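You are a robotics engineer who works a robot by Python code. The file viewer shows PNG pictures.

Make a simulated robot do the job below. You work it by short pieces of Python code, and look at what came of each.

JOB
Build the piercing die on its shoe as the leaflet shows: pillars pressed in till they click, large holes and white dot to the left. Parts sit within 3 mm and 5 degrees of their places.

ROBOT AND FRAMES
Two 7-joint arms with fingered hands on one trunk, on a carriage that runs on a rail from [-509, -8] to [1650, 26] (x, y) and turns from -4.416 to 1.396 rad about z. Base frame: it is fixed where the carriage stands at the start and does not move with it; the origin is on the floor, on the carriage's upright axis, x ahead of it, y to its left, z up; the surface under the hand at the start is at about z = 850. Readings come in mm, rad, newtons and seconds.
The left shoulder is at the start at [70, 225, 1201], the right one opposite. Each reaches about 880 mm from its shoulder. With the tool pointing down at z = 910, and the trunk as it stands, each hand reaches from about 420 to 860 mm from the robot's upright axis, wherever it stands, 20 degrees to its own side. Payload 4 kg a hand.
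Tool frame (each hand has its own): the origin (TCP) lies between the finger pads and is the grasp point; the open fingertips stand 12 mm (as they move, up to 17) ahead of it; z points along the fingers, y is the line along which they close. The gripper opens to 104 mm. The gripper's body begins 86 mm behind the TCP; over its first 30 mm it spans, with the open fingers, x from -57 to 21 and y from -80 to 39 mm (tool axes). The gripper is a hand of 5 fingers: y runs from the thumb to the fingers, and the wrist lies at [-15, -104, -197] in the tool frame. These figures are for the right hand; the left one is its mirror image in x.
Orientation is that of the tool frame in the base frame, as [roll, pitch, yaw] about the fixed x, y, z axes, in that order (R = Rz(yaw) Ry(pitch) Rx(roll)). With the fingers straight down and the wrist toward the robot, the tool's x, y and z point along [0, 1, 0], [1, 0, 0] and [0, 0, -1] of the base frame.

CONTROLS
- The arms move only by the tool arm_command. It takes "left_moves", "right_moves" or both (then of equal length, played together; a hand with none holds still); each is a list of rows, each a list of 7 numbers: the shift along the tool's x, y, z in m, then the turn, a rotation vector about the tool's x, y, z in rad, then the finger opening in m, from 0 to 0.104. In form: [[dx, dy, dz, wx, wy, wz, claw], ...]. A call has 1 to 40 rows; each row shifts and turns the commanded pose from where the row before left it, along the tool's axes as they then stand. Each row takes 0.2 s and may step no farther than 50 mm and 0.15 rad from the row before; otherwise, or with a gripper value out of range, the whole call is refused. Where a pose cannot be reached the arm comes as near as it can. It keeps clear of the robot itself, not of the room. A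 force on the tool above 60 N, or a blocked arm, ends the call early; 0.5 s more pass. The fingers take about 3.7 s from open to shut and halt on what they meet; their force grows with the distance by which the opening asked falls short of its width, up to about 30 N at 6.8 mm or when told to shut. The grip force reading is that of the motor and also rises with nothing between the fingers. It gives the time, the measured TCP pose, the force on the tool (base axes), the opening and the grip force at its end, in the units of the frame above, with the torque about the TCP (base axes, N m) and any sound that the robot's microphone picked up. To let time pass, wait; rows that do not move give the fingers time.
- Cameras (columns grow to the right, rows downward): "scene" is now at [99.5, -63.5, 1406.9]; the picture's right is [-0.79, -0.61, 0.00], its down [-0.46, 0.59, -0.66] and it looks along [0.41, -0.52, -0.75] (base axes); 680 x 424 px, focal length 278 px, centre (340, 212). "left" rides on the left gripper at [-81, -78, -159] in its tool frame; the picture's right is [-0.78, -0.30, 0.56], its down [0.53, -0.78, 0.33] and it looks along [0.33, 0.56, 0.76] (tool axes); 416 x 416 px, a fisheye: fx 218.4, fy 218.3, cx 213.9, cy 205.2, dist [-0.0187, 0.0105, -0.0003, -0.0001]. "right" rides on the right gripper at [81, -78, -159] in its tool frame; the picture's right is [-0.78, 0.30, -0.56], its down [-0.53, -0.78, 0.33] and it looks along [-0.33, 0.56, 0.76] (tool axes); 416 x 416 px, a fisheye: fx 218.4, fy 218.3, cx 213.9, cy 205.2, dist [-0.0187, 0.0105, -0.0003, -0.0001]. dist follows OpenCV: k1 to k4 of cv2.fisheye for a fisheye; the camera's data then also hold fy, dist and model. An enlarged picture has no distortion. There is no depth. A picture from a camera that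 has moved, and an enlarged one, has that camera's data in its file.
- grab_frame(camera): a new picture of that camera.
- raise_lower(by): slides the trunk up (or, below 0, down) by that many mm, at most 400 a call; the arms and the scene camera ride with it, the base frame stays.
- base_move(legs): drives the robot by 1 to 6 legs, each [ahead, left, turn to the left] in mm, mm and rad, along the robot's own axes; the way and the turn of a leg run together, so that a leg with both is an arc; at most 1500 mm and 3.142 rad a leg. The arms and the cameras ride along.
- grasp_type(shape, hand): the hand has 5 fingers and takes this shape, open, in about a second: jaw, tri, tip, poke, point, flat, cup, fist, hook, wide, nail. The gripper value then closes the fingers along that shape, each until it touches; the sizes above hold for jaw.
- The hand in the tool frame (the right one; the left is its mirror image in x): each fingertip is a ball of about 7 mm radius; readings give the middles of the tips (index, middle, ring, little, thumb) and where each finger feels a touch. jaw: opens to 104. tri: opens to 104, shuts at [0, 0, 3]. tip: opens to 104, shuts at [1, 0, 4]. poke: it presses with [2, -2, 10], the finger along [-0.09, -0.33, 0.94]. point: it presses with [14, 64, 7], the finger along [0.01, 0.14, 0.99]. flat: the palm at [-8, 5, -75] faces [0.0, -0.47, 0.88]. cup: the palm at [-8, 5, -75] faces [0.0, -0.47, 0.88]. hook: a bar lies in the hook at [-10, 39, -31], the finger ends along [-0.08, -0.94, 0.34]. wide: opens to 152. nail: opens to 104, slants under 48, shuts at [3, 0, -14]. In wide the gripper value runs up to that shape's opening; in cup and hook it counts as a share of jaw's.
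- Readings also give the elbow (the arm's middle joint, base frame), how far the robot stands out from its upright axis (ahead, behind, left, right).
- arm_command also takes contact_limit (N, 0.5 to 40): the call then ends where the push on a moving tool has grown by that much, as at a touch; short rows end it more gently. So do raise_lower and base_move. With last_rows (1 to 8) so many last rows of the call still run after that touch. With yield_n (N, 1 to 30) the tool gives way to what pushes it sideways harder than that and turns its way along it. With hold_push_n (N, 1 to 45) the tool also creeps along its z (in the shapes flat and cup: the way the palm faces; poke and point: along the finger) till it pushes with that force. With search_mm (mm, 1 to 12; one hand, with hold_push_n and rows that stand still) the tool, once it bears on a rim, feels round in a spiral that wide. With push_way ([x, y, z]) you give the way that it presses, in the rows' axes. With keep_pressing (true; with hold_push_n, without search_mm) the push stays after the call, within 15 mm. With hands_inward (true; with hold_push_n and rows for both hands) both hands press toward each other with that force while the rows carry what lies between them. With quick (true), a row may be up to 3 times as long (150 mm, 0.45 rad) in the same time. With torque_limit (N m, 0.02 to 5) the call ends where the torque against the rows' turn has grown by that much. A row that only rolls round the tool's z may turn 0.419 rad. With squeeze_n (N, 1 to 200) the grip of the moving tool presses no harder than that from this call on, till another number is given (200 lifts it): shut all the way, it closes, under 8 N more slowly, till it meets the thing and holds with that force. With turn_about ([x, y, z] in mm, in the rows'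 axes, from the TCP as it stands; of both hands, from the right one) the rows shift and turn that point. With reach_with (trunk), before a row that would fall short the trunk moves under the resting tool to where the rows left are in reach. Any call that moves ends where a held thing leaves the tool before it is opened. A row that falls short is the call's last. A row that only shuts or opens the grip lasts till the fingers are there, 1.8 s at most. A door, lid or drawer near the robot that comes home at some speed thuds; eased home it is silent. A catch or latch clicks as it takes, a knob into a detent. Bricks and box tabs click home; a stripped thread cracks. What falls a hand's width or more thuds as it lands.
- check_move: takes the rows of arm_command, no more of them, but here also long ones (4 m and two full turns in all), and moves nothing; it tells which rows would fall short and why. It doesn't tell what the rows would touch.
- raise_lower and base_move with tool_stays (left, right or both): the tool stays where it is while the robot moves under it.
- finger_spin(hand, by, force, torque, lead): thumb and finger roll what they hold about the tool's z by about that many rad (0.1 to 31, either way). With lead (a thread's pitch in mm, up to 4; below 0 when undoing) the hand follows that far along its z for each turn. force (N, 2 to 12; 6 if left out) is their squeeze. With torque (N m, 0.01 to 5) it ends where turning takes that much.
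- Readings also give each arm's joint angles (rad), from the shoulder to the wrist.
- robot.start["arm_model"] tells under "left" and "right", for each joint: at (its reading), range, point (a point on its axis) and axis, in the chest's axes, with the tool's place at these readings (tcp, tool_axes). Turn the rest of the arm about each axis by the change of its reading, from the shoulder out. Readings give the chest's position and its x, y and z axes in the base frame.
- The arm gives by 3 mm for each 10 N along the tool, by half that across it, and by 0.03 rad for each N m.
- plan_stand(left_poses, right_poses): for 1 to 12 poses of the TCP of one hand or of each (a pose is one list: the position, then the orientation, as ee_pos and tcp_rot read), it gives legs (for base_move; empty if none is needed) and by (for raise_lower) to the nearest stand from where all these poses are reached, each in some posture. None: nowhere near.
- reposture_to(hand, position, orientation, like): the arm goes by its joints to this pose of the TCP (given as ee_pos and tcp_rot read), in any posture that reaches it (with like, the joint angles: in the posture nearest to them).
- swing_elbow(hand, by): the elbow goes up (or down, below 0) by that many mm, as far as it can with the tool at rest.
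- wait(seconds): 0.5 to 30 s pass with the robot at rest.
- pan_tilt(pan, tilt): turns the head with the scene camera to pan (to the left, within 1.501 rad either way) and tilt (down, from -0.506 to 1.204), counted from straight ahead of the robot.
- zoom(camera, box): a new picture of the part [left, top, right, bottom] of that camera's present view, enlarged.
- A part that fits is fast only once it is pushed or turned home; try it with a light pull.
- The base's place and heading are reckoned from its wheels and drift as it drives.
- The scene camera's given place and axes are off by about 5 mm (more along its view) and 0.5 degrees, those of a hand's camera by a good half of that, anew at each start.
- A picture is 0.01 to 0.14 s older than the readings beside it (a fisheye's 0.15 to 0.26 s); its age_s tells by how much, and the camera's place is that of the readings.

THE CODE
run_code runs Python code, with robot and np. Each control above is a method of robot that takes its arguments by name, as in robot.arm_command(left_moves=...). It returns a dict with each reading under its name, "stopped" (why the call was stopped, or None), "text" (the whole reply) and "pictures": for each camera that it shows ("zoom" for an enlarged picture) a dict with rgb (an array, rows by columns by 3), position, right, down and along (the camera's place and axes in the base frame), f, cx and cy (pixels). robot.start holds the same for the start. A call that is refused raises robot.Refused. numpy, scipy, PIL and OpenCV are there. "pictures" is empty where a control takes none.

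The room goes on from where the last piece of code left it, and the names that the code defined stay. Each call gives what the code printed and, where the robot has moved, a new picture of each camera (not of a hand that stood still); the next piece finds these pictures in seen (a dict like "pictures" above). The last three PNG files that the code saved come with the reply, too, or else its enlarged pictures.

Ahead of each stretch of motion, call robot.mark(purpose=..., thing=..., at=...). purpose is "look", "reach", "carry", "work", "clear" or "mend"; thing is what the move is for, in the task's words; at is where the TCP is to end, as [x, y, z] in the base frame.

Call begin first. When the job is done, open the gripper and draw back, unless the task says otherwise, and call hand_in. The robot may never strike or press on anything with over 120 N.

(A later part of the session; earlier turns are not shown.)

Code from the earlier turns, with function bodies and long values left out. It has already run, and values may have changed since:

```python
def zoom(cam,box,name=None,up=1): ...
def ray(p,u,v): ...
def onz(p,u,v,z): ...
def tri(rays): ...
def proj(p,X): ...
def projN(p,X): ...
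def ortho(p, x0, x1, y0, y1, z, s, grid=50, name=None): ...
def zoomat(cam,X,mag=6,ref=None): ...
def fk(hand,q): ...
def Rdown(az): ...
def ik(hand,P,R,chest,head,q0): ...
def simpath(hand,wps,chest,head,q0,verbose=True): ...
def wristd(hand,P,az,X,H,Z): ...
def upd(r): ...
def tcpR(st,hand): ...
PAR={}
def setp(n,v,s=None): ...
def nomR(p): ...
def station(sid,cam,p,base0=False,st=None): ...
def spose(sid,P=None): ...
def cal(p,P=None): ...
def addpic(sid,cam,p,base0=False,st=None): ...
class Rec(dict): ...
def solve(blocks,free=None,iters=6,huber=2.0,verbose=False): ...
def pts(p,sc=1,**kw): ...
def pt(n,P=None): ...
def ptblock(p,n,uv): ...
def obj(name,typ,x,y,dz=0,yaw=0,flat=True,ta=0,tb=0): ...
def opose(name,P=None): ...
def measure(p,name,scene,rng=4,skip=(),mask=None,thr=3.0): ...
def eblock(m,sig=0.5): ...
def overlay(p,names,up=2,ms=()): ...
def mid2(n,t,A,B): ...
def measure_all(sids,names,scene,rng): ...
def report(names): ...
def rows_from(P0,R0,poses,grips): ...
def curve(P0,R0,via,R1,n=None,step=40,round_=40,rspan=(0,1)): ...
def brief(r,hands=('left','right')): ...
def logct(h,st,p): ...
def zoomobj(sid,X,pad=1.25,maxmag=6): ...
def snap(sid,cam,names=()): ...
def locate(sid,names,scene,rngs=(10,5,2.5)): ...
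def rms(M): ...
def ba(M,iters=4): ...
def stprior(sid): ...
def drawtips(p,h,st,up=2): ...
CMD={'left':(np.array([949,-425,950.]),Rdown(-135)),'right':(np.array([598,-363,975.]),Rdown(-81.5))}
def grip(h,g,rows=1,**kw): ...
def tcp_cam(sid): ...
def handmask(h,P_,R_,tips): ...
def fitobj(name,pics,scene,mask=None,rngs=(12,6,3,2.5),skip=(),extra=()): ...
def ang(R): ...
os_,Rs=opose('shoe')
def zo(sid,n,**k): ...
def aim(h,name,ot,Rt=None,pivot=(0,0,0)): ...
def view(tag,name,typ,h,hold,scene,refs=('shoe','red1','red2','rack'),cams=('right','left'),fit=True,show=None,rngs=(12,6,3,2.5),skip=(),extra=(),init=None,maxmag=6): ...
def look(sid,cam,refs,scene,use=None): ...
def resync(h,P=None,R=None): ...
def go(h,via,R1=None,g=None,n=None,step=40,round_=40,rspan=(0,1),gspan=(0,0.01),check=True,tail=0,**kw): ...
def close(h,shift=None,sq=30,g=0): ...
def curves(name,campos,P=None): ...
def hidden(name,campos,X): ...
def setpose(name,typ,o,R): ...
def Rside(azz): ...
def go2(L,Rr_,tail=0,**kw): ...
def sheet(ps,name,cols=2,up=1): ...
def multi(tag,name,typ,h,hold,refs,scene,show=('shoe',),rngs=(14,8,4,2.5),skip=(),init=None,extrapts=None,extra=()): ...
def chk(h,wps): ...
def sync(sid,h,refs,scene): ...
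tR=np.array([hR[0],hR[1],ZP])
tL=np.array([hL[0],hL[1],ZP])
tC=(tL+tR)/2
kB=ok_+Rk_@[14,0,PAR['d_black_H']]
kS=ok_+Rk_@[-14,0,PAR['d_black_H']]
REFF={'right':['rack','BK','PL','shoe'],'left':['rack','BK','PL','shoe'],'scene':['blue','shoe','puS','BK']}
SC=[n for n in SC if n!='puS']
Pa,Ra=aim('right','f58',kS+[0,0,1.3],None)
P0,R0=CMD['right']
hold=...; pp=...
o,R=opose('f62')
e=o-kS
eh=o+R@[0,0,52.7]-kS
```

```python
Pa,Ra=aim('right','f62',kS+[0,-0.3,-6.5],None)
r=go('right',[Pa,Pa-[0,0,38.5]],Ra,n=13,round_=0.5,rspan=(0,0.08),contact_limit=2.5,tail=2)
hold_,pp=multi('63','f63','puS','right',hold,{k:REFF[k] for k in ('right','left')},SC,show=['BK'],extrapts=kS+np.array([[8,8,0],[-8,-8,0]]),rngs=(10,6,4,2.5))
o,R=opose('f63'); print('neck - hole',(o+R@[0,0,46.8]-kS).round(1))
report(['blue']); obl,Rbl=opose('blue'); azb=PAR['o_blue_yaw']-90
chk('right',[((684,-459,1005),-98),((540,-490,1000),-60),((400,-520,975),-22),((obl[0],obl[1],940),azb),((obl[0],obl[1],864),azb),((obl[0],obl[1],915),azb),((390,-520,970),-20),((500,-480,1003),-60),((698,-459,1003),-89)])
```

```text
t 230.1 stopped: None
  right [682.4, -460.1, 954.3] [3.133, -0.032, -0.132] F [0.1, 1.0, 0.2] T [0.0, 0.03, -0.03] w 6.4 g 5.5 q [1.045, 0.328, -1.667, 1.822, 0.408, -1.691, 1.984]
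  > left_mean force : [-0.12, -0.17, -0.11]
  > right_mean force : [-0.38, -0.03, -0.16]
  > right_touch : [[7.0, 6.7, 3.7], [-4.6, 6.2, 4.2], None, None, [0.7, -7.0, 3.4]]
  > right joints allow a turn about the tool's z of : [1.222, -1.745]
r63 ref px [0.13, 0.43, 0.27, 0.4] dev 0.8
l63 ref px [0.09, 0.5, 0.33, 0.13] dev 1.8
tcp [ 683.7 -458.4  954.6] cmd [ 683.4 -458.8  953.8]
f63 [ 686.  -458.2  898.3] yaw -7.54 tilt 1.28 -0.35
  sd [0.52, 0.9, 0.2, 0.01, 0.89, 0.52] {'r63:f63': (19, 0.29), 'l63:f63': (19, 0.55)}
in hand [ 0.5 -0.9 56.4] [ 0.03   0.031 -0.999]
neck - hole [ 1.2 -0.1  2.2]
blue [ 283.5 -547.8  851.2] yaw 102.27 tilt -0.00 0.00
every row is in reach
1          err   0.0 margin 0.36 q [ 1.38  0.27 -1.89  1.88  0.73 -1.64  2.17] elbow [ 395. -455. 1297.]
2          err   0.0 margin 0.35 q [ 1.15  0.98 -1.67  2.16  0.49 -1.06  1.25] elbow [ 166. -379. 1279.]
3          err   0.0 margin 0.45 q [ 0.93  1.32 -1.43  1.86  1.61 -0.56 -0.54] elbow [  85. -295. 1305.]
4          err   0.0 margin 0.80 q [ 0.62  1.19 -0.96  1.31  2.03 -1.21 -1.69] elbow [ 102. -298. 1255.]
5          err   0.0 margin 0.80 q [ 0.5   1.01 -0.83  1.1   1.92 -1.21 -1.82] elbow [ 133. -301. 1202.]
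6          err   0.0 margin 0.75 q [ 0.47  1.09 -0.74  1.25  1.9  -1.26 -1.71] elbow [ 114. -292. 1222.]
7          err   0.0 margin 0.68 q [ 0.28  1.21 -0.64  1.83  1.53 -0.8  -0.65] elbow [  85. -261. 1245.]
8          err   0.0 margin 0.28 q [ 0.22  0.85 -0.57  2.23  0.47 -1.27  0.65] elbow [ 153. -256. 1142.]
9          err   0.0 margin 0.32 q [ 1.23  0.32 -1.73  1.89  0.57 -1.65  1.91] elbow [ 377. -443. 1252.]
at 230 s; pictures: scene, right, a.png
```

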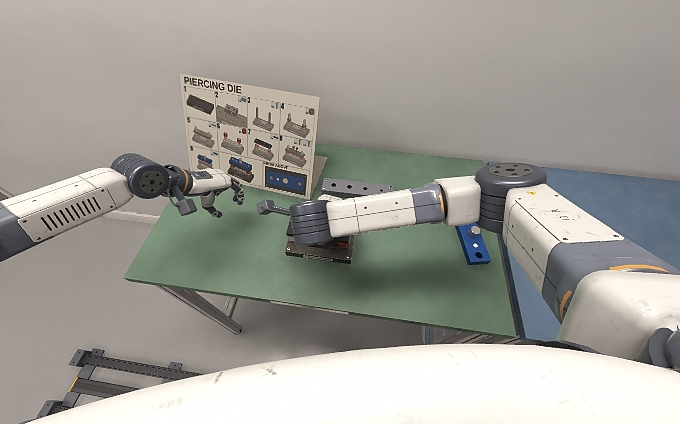

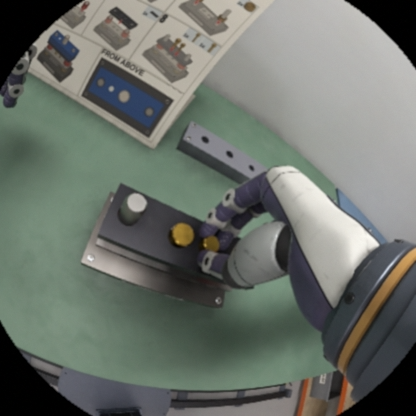

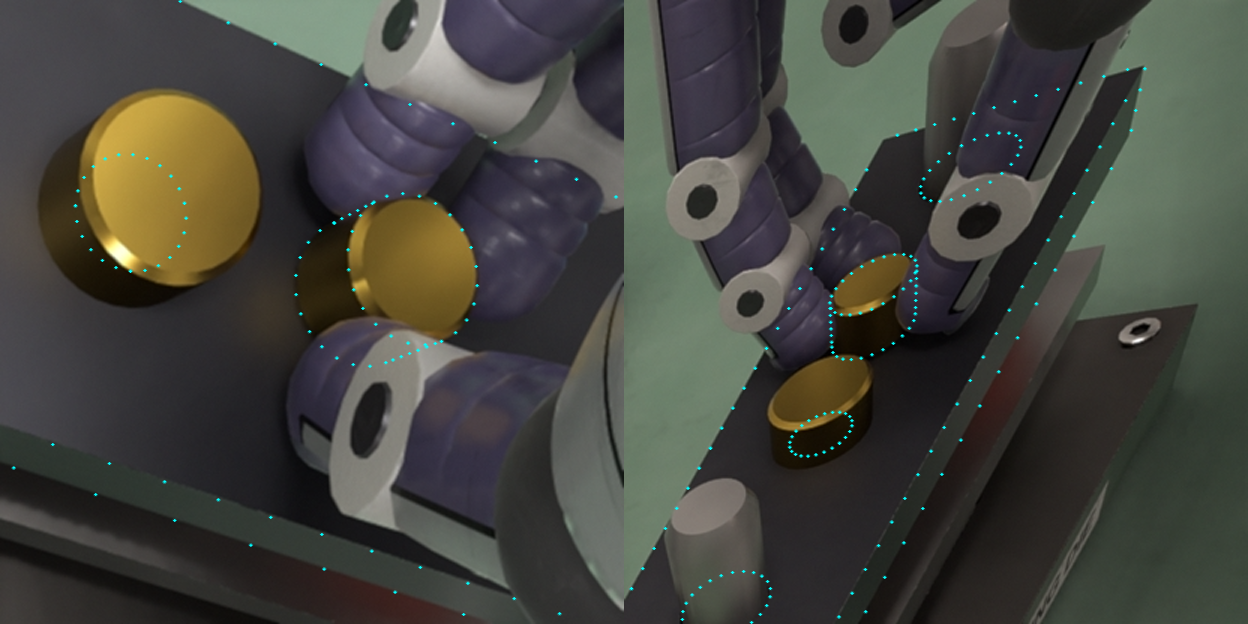

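```python
robot.mark(purpose='clear',thing='small punch',at=[684,-459,1003])
grip('right',24)
setpose('QS','puS',kS-[0,0,46.8],np.eye(3)); SC=SC+['QS']
P0,R0=CMD['right']; Rg=Rdown(azb-0.3); G=np.array([obl[0],obl[1],867.])+Rg@[0,0.5,0]
robot.mark(purpose='reach',thing='blue top plate',at=[float(v) for v in G])
go('right',[(P0[0],P0[1],1004),(560,-487,1002),(G[0],G[1],945),(G[0],G[1],890)],Rg,g=70,gspan=(0.08,0.3),round_=[12,30,20],step=30,rspan=(0.12,0.88),tail=3)
P_,R_,ps=sync('r64','right',['rack','shoe','blue'],SC); print('plate in tool',(R_.T@(obl-P_)).round(1),(R_.T@Rbl[:,0]).round(3))
look('s64','scene',['shoe','rack','BK'],SC); look('l64','left',['shoe','rack','BK'],SC)
pp=[zo('s64','QS'),zo('l64','QS')]; fitobj('QS',pp,SC,rngs=(6,3,2.5)); fitobj('QL',pp,SC,rngs=(4,3,2.5))
sheet([overlay(ps[2],['blue'],1),zo('r64','BK',pad=1.6)]+pp,'a.png',2)
```

```text
t 231.4 stopped: None
  right [682.4, -460.1, 954.5] [3.133, -0.032, -0.132] F [0.3, -0.5, -0.1] T [0.01, 0.0, -0.02] w 22.0 g 0.1 q [1.045, 0.328, -1.667, 1.822, 0.408, -1.691, 1.984]
  > left_mean force : [0.01, 0.1, 0.2]
  > right_mean force : [0.0, -0.31, -0.17]
  > right joints allow a turn about the tool's z of : [1.222, -1.745]
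  tips [[8.9, 18.9, 3.7], [-8.8, 19.3, 4.3], [0.5, -19.8, 3.2]]
t 237.2 stopped: None
  right [283.6, -549.8, 890.1] [3.137, 0.003, 1.782] F [0.5, -0.5, 0.8] T [0.01, -0.01, 0.03] w 73.5 g 0.0 q [1.141, 1.136, -1.869, 1.178, 2.494, -0.965, -1.981]
  > left_mean force : [0.12, -0.51, -0.22]
  > right_mean force : [-0.23, -0.1, -0.42]
  > right joints allow a turn about the tool's z of : [1.047, -1.745]
r64 ref px [0.13, 0.16, 0.39] dev 2.3 tcp [ 284.  -548.6  890.2] az 12.13 tilt -0.17 -0.31 cmd [ 284.  -547.7  890. ]
plate in tool [ 1.  -0.5 39. ] [ 1.    -0.002 -0.004]
s64 {'s64:shoe': (93, 0.4), 's64:rack': (144, 0.11), 's64:BK': (137, 0.28)} [-1.2  0.9 -0.9 -0.9 -1.   1.7]
l64 {'l64:shoe': (92, 0.22), 'l64:rack': (156, 0.1), 'l64:BK': (127, 0.23)} [-0.1  1.2 -0.3 -0.4 -1.   2.1]
tcp by camera [ 935.8 -469.2  970.7] az -121.72 tilt -0.20 -0.10 | cmd [ 935. -470.  970.] az -122.00 tilt 0.00 -0.00
QS [ 684.4 -459.7  896.2] yaw 0.00 tilt -0.28 0.86
  sd [0.61, 0.58, 0.12, 0.01, 0.62, 0.64] {'s64:QS': (49, 0.34), 'l64:QS': (46, 0.14)}
QL [ 711.7 -459.1  896.2] yaw -0.00 tilt -0.56 0.60
  sd [0.56, 0.57, 0.11, 0.01, 0.61, 0.58] {'s64:QL': (48, 0.45), 'l64:QL': (49, 0.25)}
at 237 s; pictures: scene, right, a.png
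```

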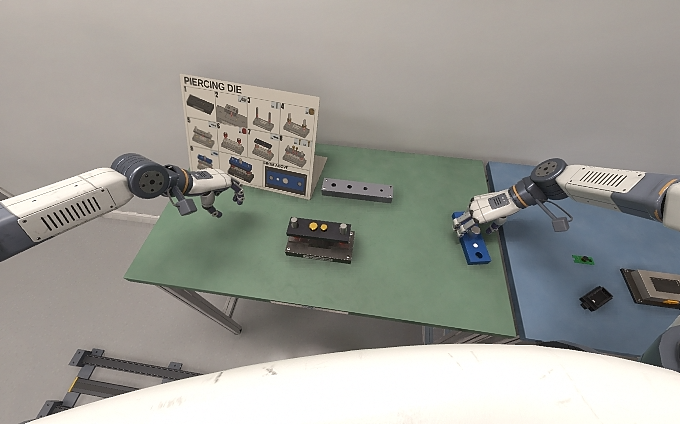

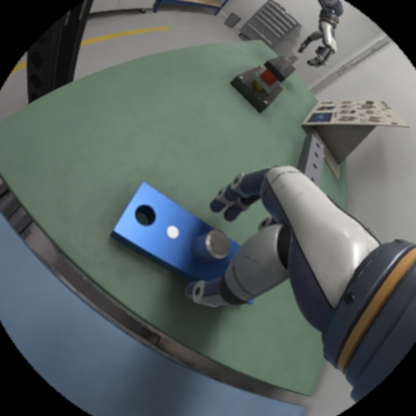

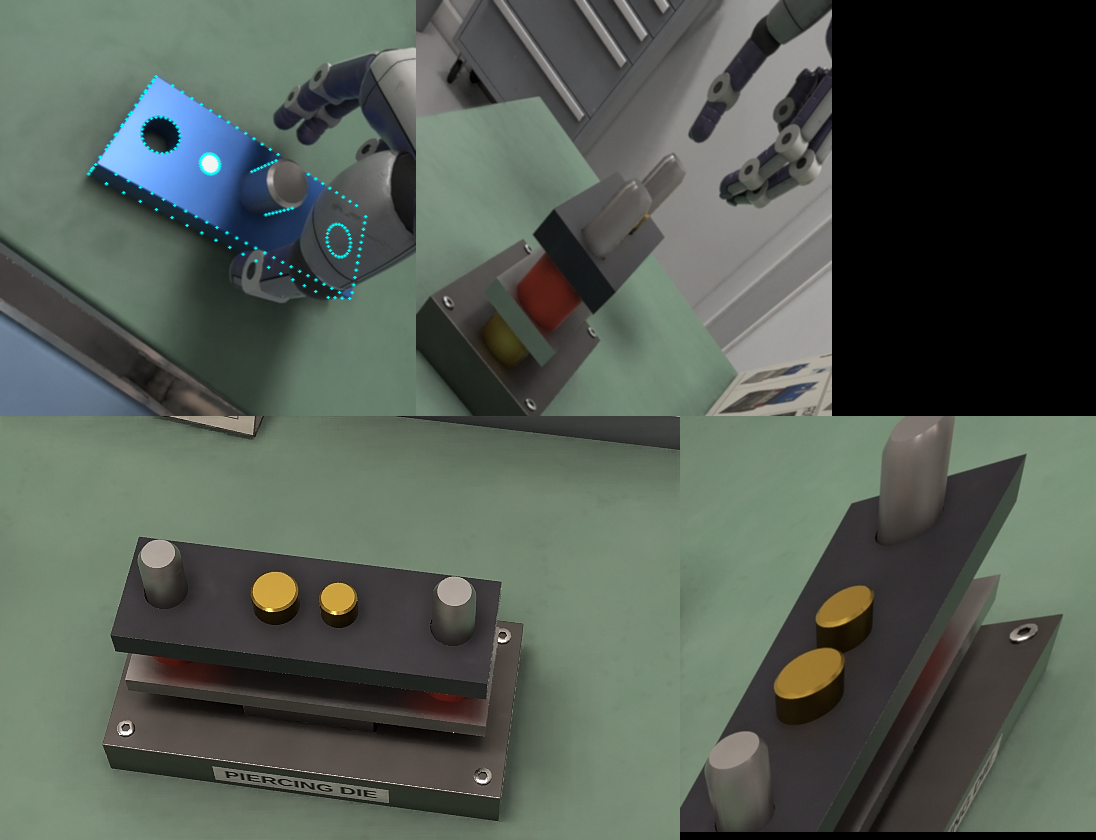

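```python
P0,R0=CMD['right']
r=go('right',[P0+R0@[0.4,0,0]+[0,0,-24]],g=68,n=4)
r=close('right',None,30); SC=[n for n in SC if n!='blue']
assert sum(t is not None for t in r['right_touch'])>=3 and r['right_gripper_force']>20
robot.mark(purpose='carry',thing='blue top plate',at=[float(tC[0]),float(tC[1]),959])
P0,R0=CMD['right']
r=go('right',[P0+[0,0,16]],n=3,tail=3)
hold=(np.array([0,-0.5,16]),np.diag([1.,-1,-1]))
hold,pp=multi('65','f65','blue','right',hold,{'right':['rack','shoe','BK'],'scene':['shoe','rack','BK']},SC,show=[],rngs=(14,8,4,2.5))
```

```text
t 238.4 stopped: None
  right [284.0, -549.2, 864.7] [3.137, 0.002, 1.782] F [-0.2, 1.4, -0.8] T [-0.01, 0.02, -0.01] w 68.0 g 0.1 q [1.07, 1.084, -1.841, 1.098, 2.527, -0.96, -2.035]
  > right joints allow a turn about the tool's z of : [1.396, -1.571]
t 240.0 stopped: None
  right [284.1, -549.2, 864.7] [3.139, 0.006, 1.781] F [0.7, -0.1, 0.1] T [-0.02, 0.11, -0.02] w 43.4 g 29.6 q [1.072, 1.086, -1.843, 1.1, 2.524, -0.956, -2.032]
  > left_mean force : [0.24, -0.06, -0.07]
  > right_mean force : [0.9, 0.01, -0.04]
  > right_touch : [[9.4, 27.4, 3.8], [-8.5, 27.6, 4.2], None, None, [0.0, -29.1, 3.3]]
  > right joints allow a turn about the tool's z of : [1.396, -1.571]
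  tips [[8.8, 29.9, 3.9], [-9.5, 32.0, 4.3], [-0.8, -33.8, 3.7]]
t 241.3 stopped: None
  right [284.4, -549.7, 881.9] [3.137, 0.003, 1.783] F [0.1, -0.1, -5.2] T [0.04, -0.02, -0.02] w 42.2 g 30.2 q [1.105, 1.121, -1.838, 1.152, 2.492, -0.969, -1.991]
  > left_mean force : [0.33, 0.02, 0.17]
  > right_mean force : [0.09, -0.23, -5.22]
  > right_touch : [[8.8, 27.0, 3.4], [-8.7, 27.2, 3.8], None, None, [-0.4, -29.5, 3.0]]
  > right joints allow a turn about the tool's z of : [1.222, -1.745]
r65 ref px [0.21, 0.24, 0.31] dev 2.3
s65 ref px [0.31, 0.12, 0.29] dev 1.5
tcp [ 284.  -549.8  882.1] cmd [ 283.9 -547.3  882. ]
f65 [ 283.  -549.1  868.1] yaw 102.03 tilt 0.26 -0.54
  sd [0.11, 0.07, 0.11, 0.07, 0.12, 0.22] {'r65:f65': (118, 0.37), 's65:f65': (144, 0.19)}
in hand [ 1.  -0.8 13.9] [-0.008 -0.007 -1.   ]
at 241 s; pictures: scene, right, a.png
```

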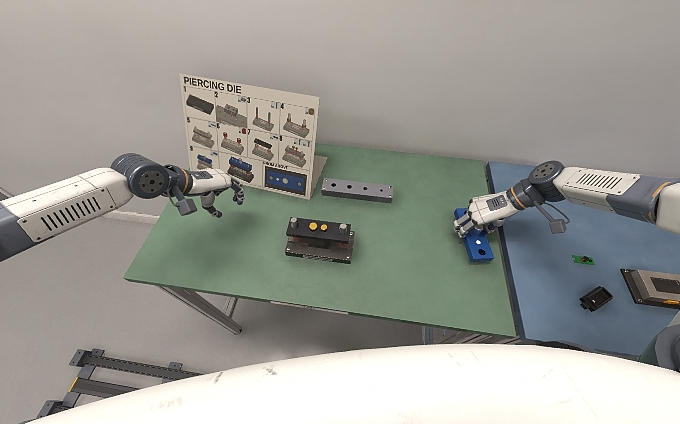

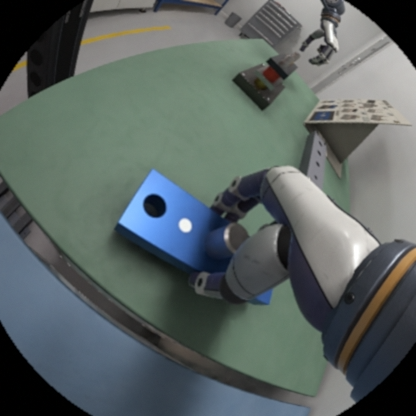

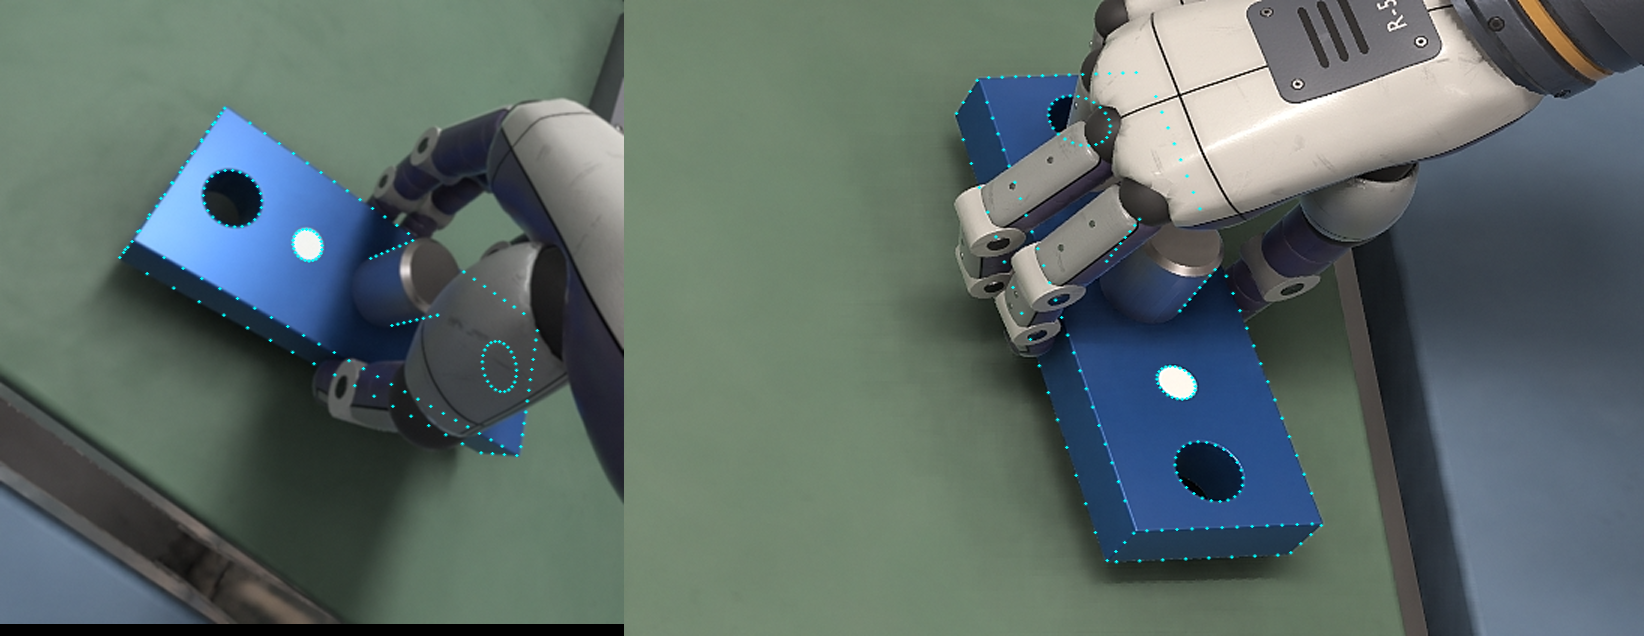

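```python
P_,R_=tcp_cam('r65'); CMD['right']=(P_,CMD['right'][1])
Pa,Ra=aim('right','f65',tC+[0,0,6],Rs); P0,R0=CMD['right']; print(Pa.round(1),ang(Ra))
r=go('right',[P0+[0,0,30],(490,-485,1006),(Pa[0],Pa[1],1004),Pa],Ra,step=26,round_=[15,50,5],rspan=(0.03,0.8),tail=3)
REFD={'right':['rack','shoe'],'left':['rack','shoe','ST'],'scene':['rack','shoe']}
hold,pp=multi('66','f66','blue','right',hold,REFD,SC,show=['PL','PR'],rngs=(10,6,4,2.5))
o,R=opose('f66'); print('L',(o+R@[62,0,0]-tL).round(1),'R',(o+R@[-62,0,0]-tR).round(1))
```

```text
[ 697.7 -460.   992.1] az -89.21 tilt 0.57 0.15
t 246.8 stopped: None
  right [697.0, -458.1, 992.5] [-3.135, -0.002, 0.019] F [-0.9, 0.2, -4.8] T [-0.01, -0.04, 0.01] w 42.3 g 29.7 q [1.148, 0.325, -1.663, 1.874, 0.504, -1.667, 1.857]
  > left_mean force : [-0.08, 0.0, 0.05]
  > right_mean force : [0.01, -0.3, -5.12]
  > right_touch : [[9.3, 26.8, 4.5], [-8.5, 26.9, 4.0], None, None, [-0.1, -28.3, 2.6]]
  > right joints allow a turn about the tool's z of : [1.396, -1.396]
r66 ref px [0.25, 0.54] dev 0.8
l66 ref px [0.07, 0.32, 0.27] dev 1.2
s66 ref px [0.76, 0.16] dev 1.0
tcp [ 698.3 -458.1  993.2] cmd [ 697.7 -460.   992.1]
f66 [ 699.2 -457.2  979.1] yaw 1.27 tilt -0.27 -0.63
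  sd [0.07, 0.13, 0.1, 0.08, 0.24, 0.09] {'r66:f66': (117, 0.28), 'l66:f66': (144, 0.24), 's66:f66': (68, 0.45)}
in hand [ 0.8 -0.8 14.1] [-0.009 -0.013 -1.   ]
L [0.6 2.3 7.7] R [0.6 1.4 6.3]
at 247 s; pictures: scene, right, a.png
```

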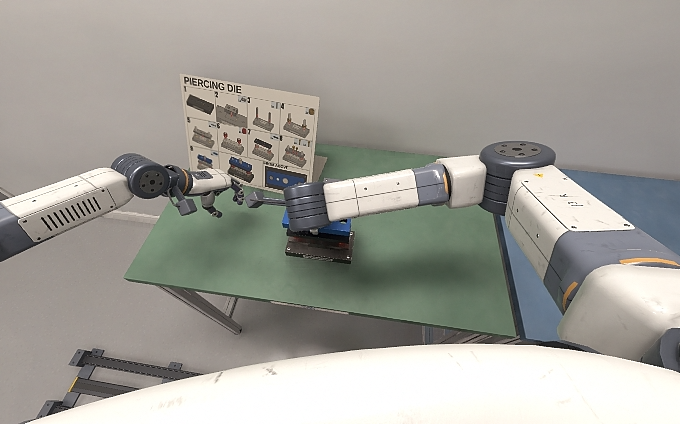

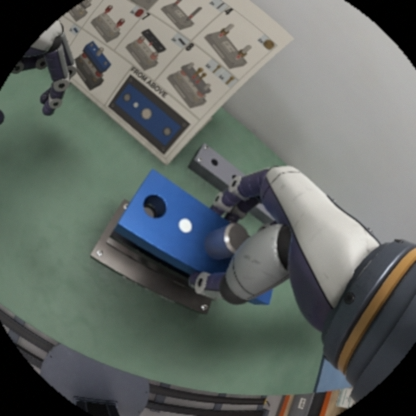

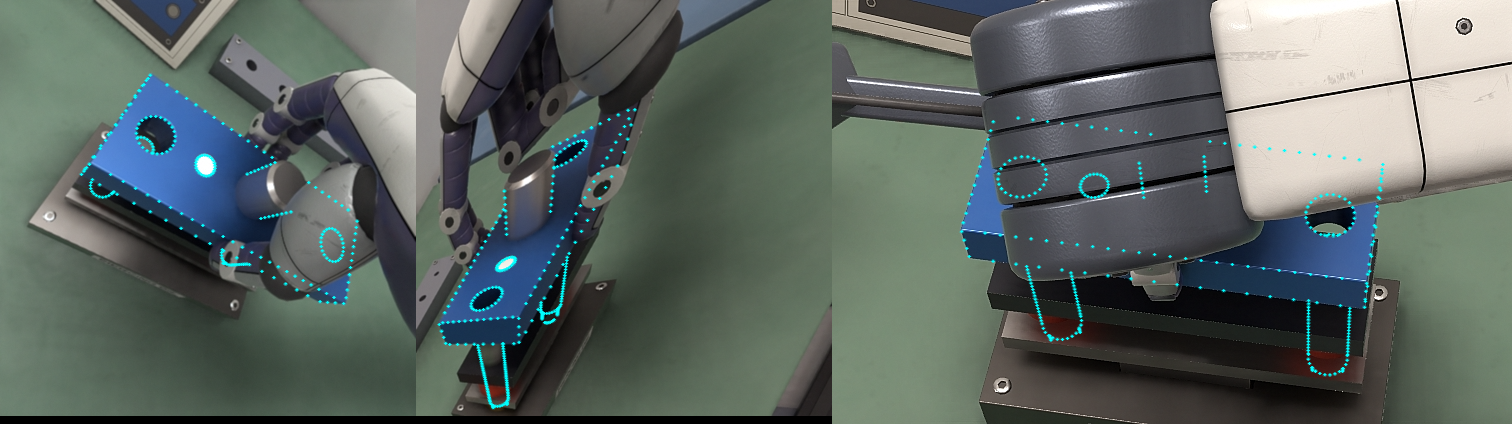

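```python
Pa,Ra=aim('right','f66',tC+[0,0,2.0],Rs)
r=go('right',[Pa],Ra,n=2,tail=3)
hold,pp=multi('67','f67','blue','right',hold,REFD,SC,show=['PL','PR'],rngs=(6,4,2.5))
o,R=opose('f67'); eL,eR=o+R@[62,0,0]-tL,o+R@[-62,0,0]-tR; e=(eL+eR)/2; print('L',eL.round(1),'R',eR.round(1))
zB=kB[2]
if max(np.linalg.norm(eL[:2]),np.linalg.norm(eR[:2]))<1.1:
    P0,R0=CMD['right']; dz=o[2]-zB+2.5; c_=np.array([-e[0],-e[1],0])*0.6
    zs=list(np.arange(1.3,9,1.3))+list(np.linspace(10.5,dz,8)); poses=[(P0+c_-[0,0,z],R0) for z in zs]; poses+=[poses[-1]]*3
    r=upd(robot.arm_command(right_moves=rows_from(P0,R0,poses,[0]*len(poses)),contact_limit=10)); brief(r,['right'])
    CMD['right']=(poses[-1][0] if not r['stopped'] else np.array([*poses[-1][0][:2],r['right_ee_pos'][2]]),R0)
    hold_,pp=multi('68','f68','blue','right',hold,REFD,SC,show=['PL','PR'],rngs=(10,6,4,2.5))
    o,R=opose('f68'); print('above holder',(o[2]-zB).round(1))
```

```text
t 248.1 stopped: None
  right [697.6, -459.6, 987.0] [-3.128, 0.009, 0.012] F [0.0, 0.3, -5.0] T [-0.03, 0.02, 0.02] w 42.3 g 30.6 q [1.14, 0.318, -1.665, 1.854, 0.508, -1.665, 1.854]
  > left_mean force : [-0.22, 0.15, -0.16]
  > right_mean force : [0.09, -0.18, -4.94]
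  > right_touch : [[9.0, 27.6, 3.6], [-9.5, 27.1, 3.6], None, None, [-0.1, -29.2, 3.0]]
  > right joints allow a turn about the tool's z of : [1.396, -1.396]
r67 ref px [0.19, 0.52] dev 1.3
l67 ref px [0.08, 0.33, 0.28] dev 1.2
s67 ref px [0.76, 0.17] dev 0.9
tcp [ 697.9 -459.4  986.8] cmd [ 697.3 -461.9  987.1]
f67 [ 698.7 -458.2  973. ] yaw 0.65 tilt 0.24 -0.05
  sd [0.07, 0.14, 0.11, 0.08, 0.24, 0.1] {'r67:f67': (117, 0.22), 'l67:f67': (142, 0.24), 's67:f67': (70, 0.44)}
in hand [ 0.9 -1.  13.8] [-0.009 -0.011 -1.   ]
L [0.1 0.6 0.9] R [0.1 1.1 0.8]
t 251.7 stopped: None
  right [697.3, -459.7, 956.4] [-3.129, 0.005, 0.01] F [0.6, -2.7, 1.7] T [-0.1, -0.01, 0.0] w 42.3 g 29.4 q [1.089, 0.311, -1.693, 1.799, 0.45, -1.614, 1.861]
  > left_mean force : [-0.25, -0.09, 0.16]
  > right_mean force : [0.38, -2.06, 0.97]
  > right_touch : [[9.1, 27.3, 4.4], [-9.3, 27.1, 3.9], None, None, [-0.2, -29.0, 3.8]]
  > right joints allow a turn about the tool's z of : [1.396, -1.396]
r68 ref px [0.14, 0.27] dev 0.8
l68 ref px [0.08, 0.31, 0.29] dev 0.9
s68 ref px [0.15, 0.14] dev 0.9
tcp [ 697.7 -459.7  956.4] cmd [ 697.2 -462.4  954.5]
f68 [ 698.5 -458.8  942.9] yaw 0.90 tilt -0.10 -0.10
  sd [0.08, 0.16, 0.16, 0.09, 0.28, 0.14] {'r68:f68': (110, 0.33), 'l68:f68': (132, 0.28), 's68:f68': (50, 0.46)}
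in hand [ 0.9 -0.7 13.4] [-0.008 -0.014 -1.   ]
above holder 0.1
at 252 s; pictures: scene, right, a.png
```

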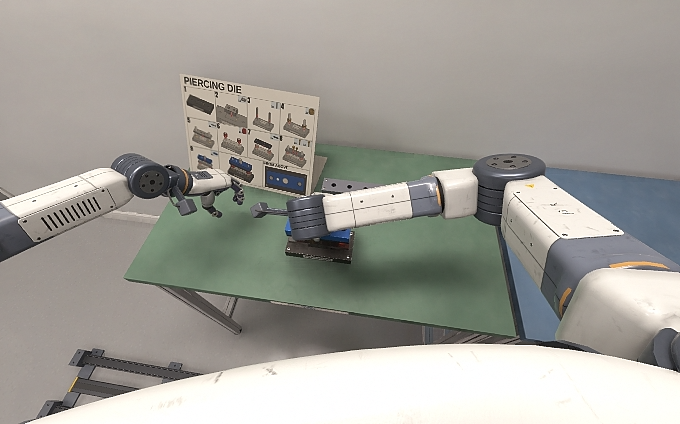

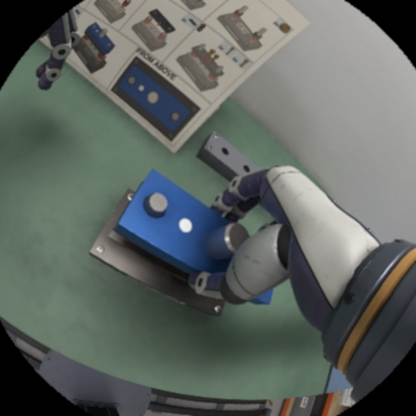

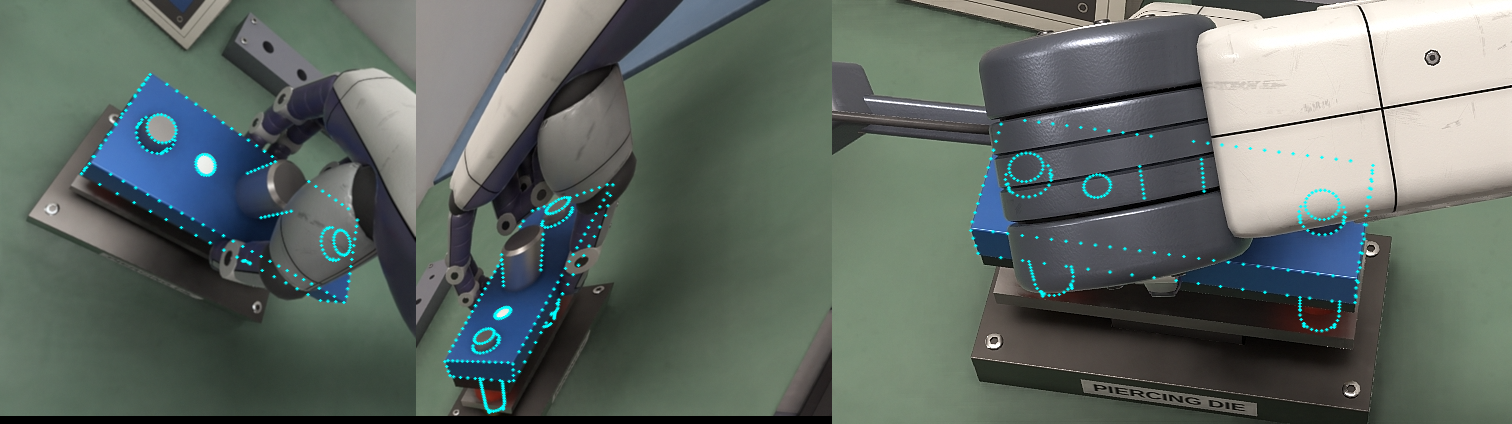

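```python
robot.mark(purpose='clear',thing='blue top plate',at=[490,-440,1035])
grip('right',68)
P0,R0=CMD['right']
go('right',[(P0[0],P0[1],1032),(490,-440,1035)],g=85,gspan=(0.2,0.6),round_=20,step=32,tail=3)
for cam in ('scene','left','right'): look(cam[0]+'69',cam,['shoe','rack'],SC+['f68'])
setpose('BLU','blue',*opose('f68')); SC=SC+['BLU']
allp=[zoomobj(s,np.array([os_+Rs@[x,y,z] for x in (-90,90) for y in (-45,45) for z in (0,135)]),1.0) for s in ('s69','l69','r69')]
for n in ('BLU','BK','ST'): fitobj(n,allp,SC,rngs=(5,3,2.5))
report(['shoe'])
sheet([allp[0]],'a.png',1,2); sheet(allp[1:],'b.png',2,2)
```

```text
t 253.9 stopped: None
  right [697.6, -458.6, 955.6] [-3.128, 0.008, 0.012] F [-0.3, 0.0, -0.5] T [0.02, 0.0, -0.03] w 69.4 g 0.0 q [1.089, 0.311, -1.689, 1.799, 0.452, -1.614, 1.859]
  > left_mean force : [0.15, -0.14, -0.11]
  > right_mean force : [0.29, -0.44, -0.81]
  > right joints allow a turn about the tool's z of : [1.396, -1.396]
  tips [[8.7, 41.3, 3.5], [-8.8, 42.1, 4.2], [0.3, -43.2, 2.2]]
t 256.9 stopped: None
  right [489.3, -437.9, 1035.7] [-3.126, 0.008, 0.009] F [0.2, -0.6, -0.6] T [-0.02, -0.02, 0.01] w 85.5 g 0.1 q [1.154, 1.004, -1.67, 2.421, 0.461, -1.576, 1.772]
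  > left_mean force : [-0.15, 0.26, -0.28]
  > right_mean force : [-0.05, 0.22, -0.25]
  > right joints allow a turn about the tool's z of : [1.222, -4.712]
s69 {'s69:shoe': (92, 0.14), 's69:rack': (143, 0.1)} [ 0.2 -0.   0.1  0.1 -0.3  0.9]
l69 {'l69:shoe': (92, 0.15), 'l69:rack': (156, 0.07)} [ 0.1 -0.6 -0.8  0.2  0.1 -0.4]
tcp by camera [ 935.9 -469.5  970.1] az -121.73 tilt -0.17 -0.04 | cmd [ 935. -470.  970.] az -122.00 tilt 0.00 -0.00
r69 {'r69:shoe': (88, 0.15), 'r69:rack': (144, 0.16)} [ 0.3  0.4 -0.5 -0.   0.4  1.1]
tcp by camera [ 489.3 -437.5 1036.3] az -89.33 tilt 0.81 0.47 | cmd [ 490. -440. 1035.] az -89.64 tilt 0.84 0.77
BLU [ 698.4 -458.5  943.4] yaw 0.90 tilt -0.02 -0.12
  sd [0.05, 0.1, 0.1, 0.06, 0.19, 0.09] {'s69:BLU': (178, 0.34), 'l69:BLU': (171, 0.21), 'r69:BLU': (175, 0.27)}
BK [ 699.3 -459.5  928.3] yaw 1.41 tilt 0.02 -1.46
  sd [0.17, 0.32, 0.62, 0.2, 1.26, 0.44] {'s69:BK': (36, 0.19), 'l69:BK': (46, 0.17), 'r69:BK': (45, 0.15)}
ST [ 698.5 -459.1  893.7] yaw 1.12 tilt 0.71 -0.27
  sd [0.09, 0.2, 0.4, 0.12, 0.75, 0.25] {'s69:ST': (75, 0.16), 'l69:ST': (75, 0.13), 'r69:ST': (74, 0.32)}
shoe [ 698.6 -459.   851.2] yaw 0.85 tilt -0.00 -0.00
at 257 s; pictures: scene, right, a.png, b.png
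```

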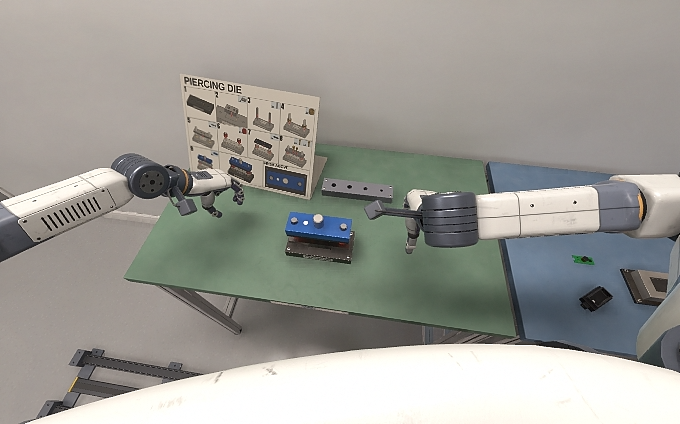

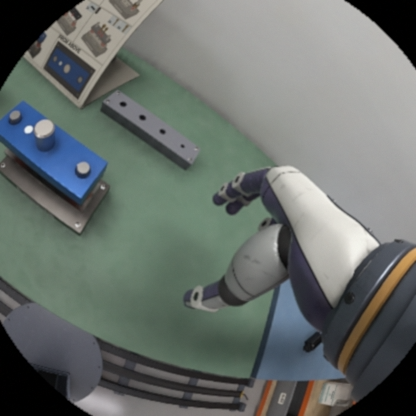

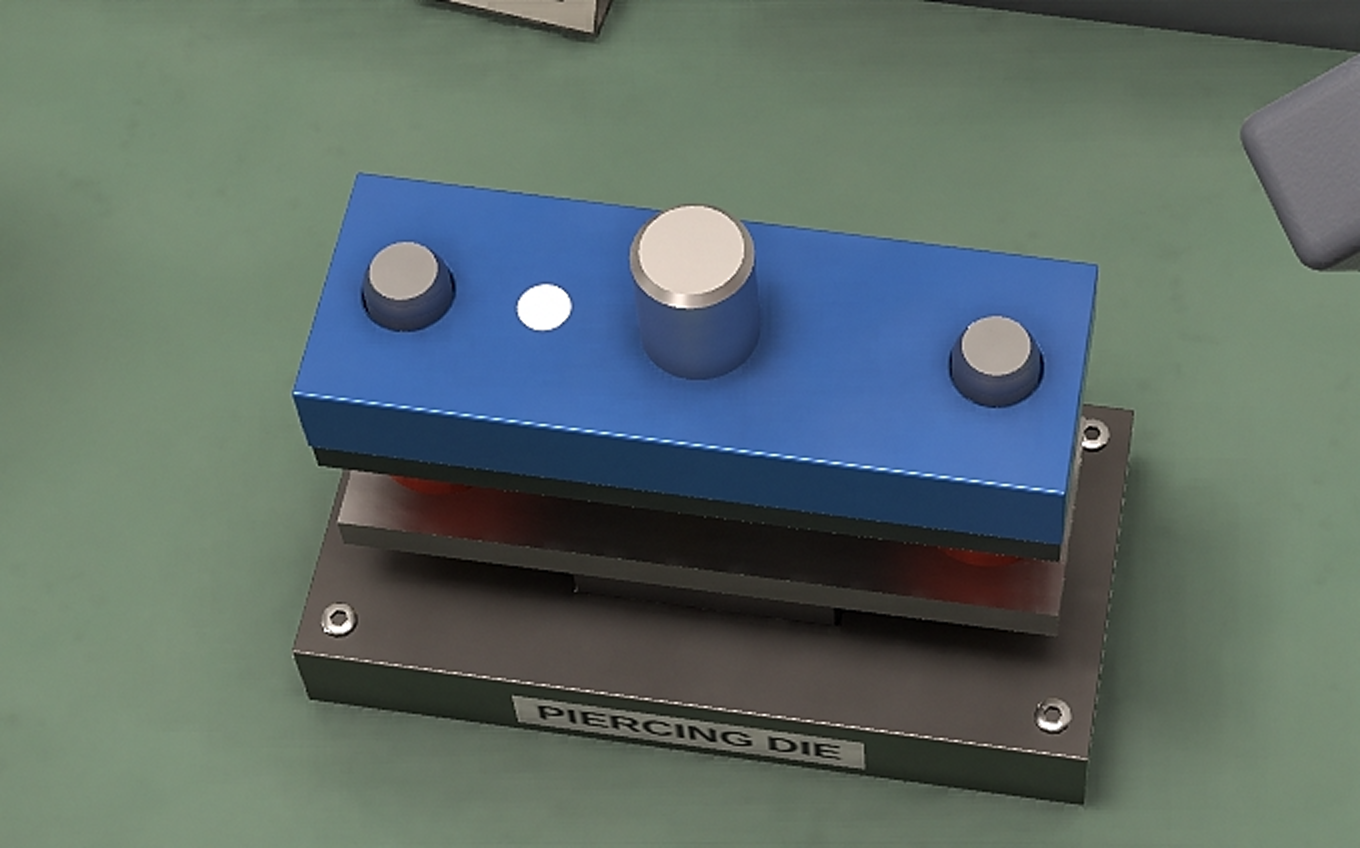

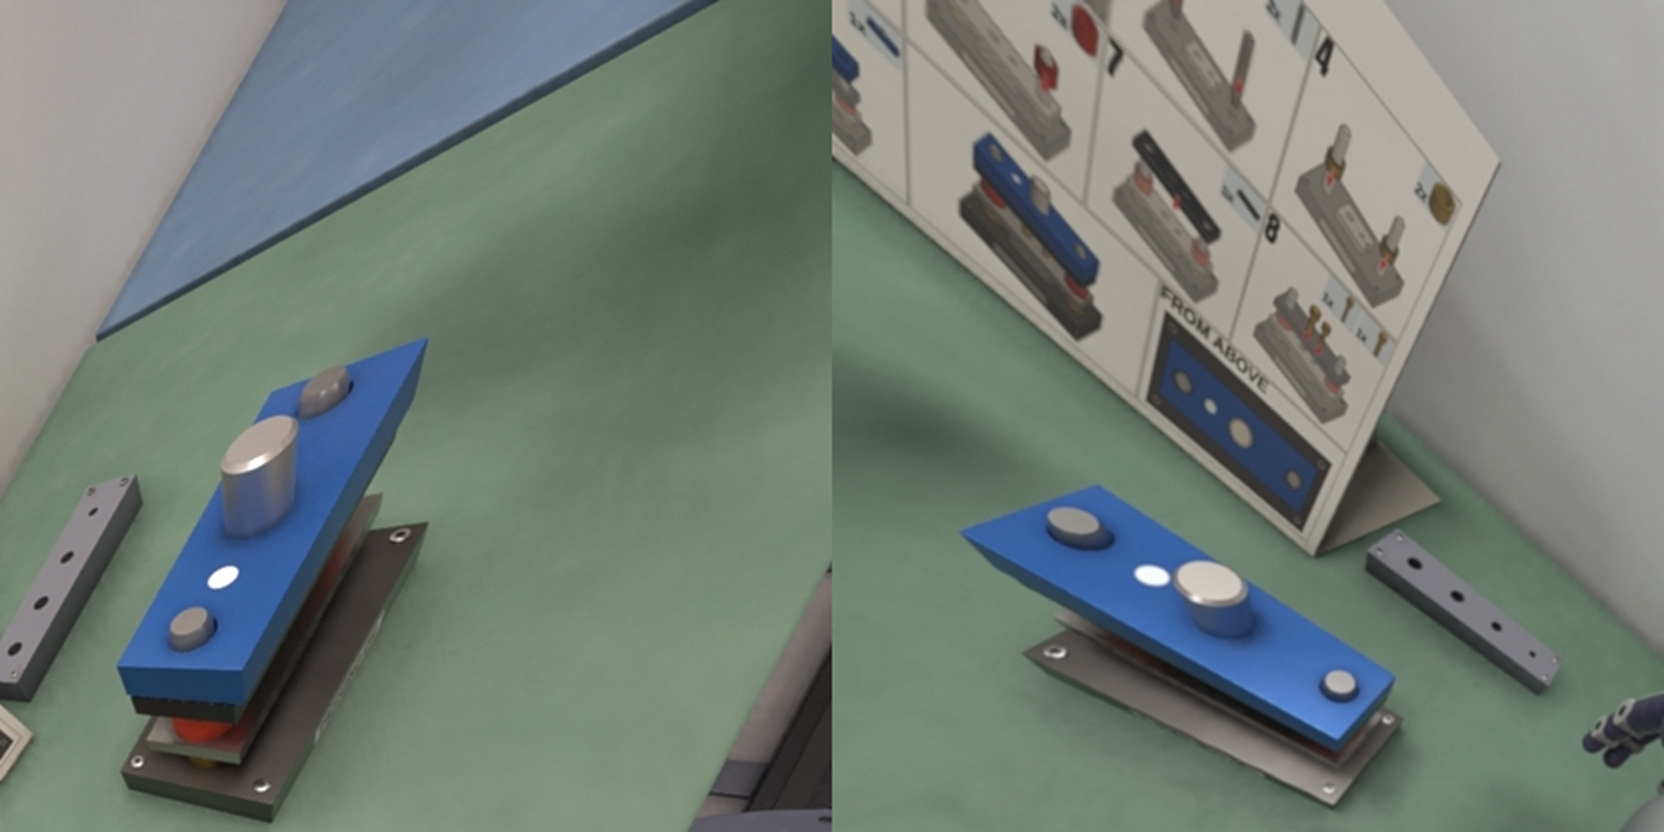

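Request:
hand_in()

```text
Handed in.
```

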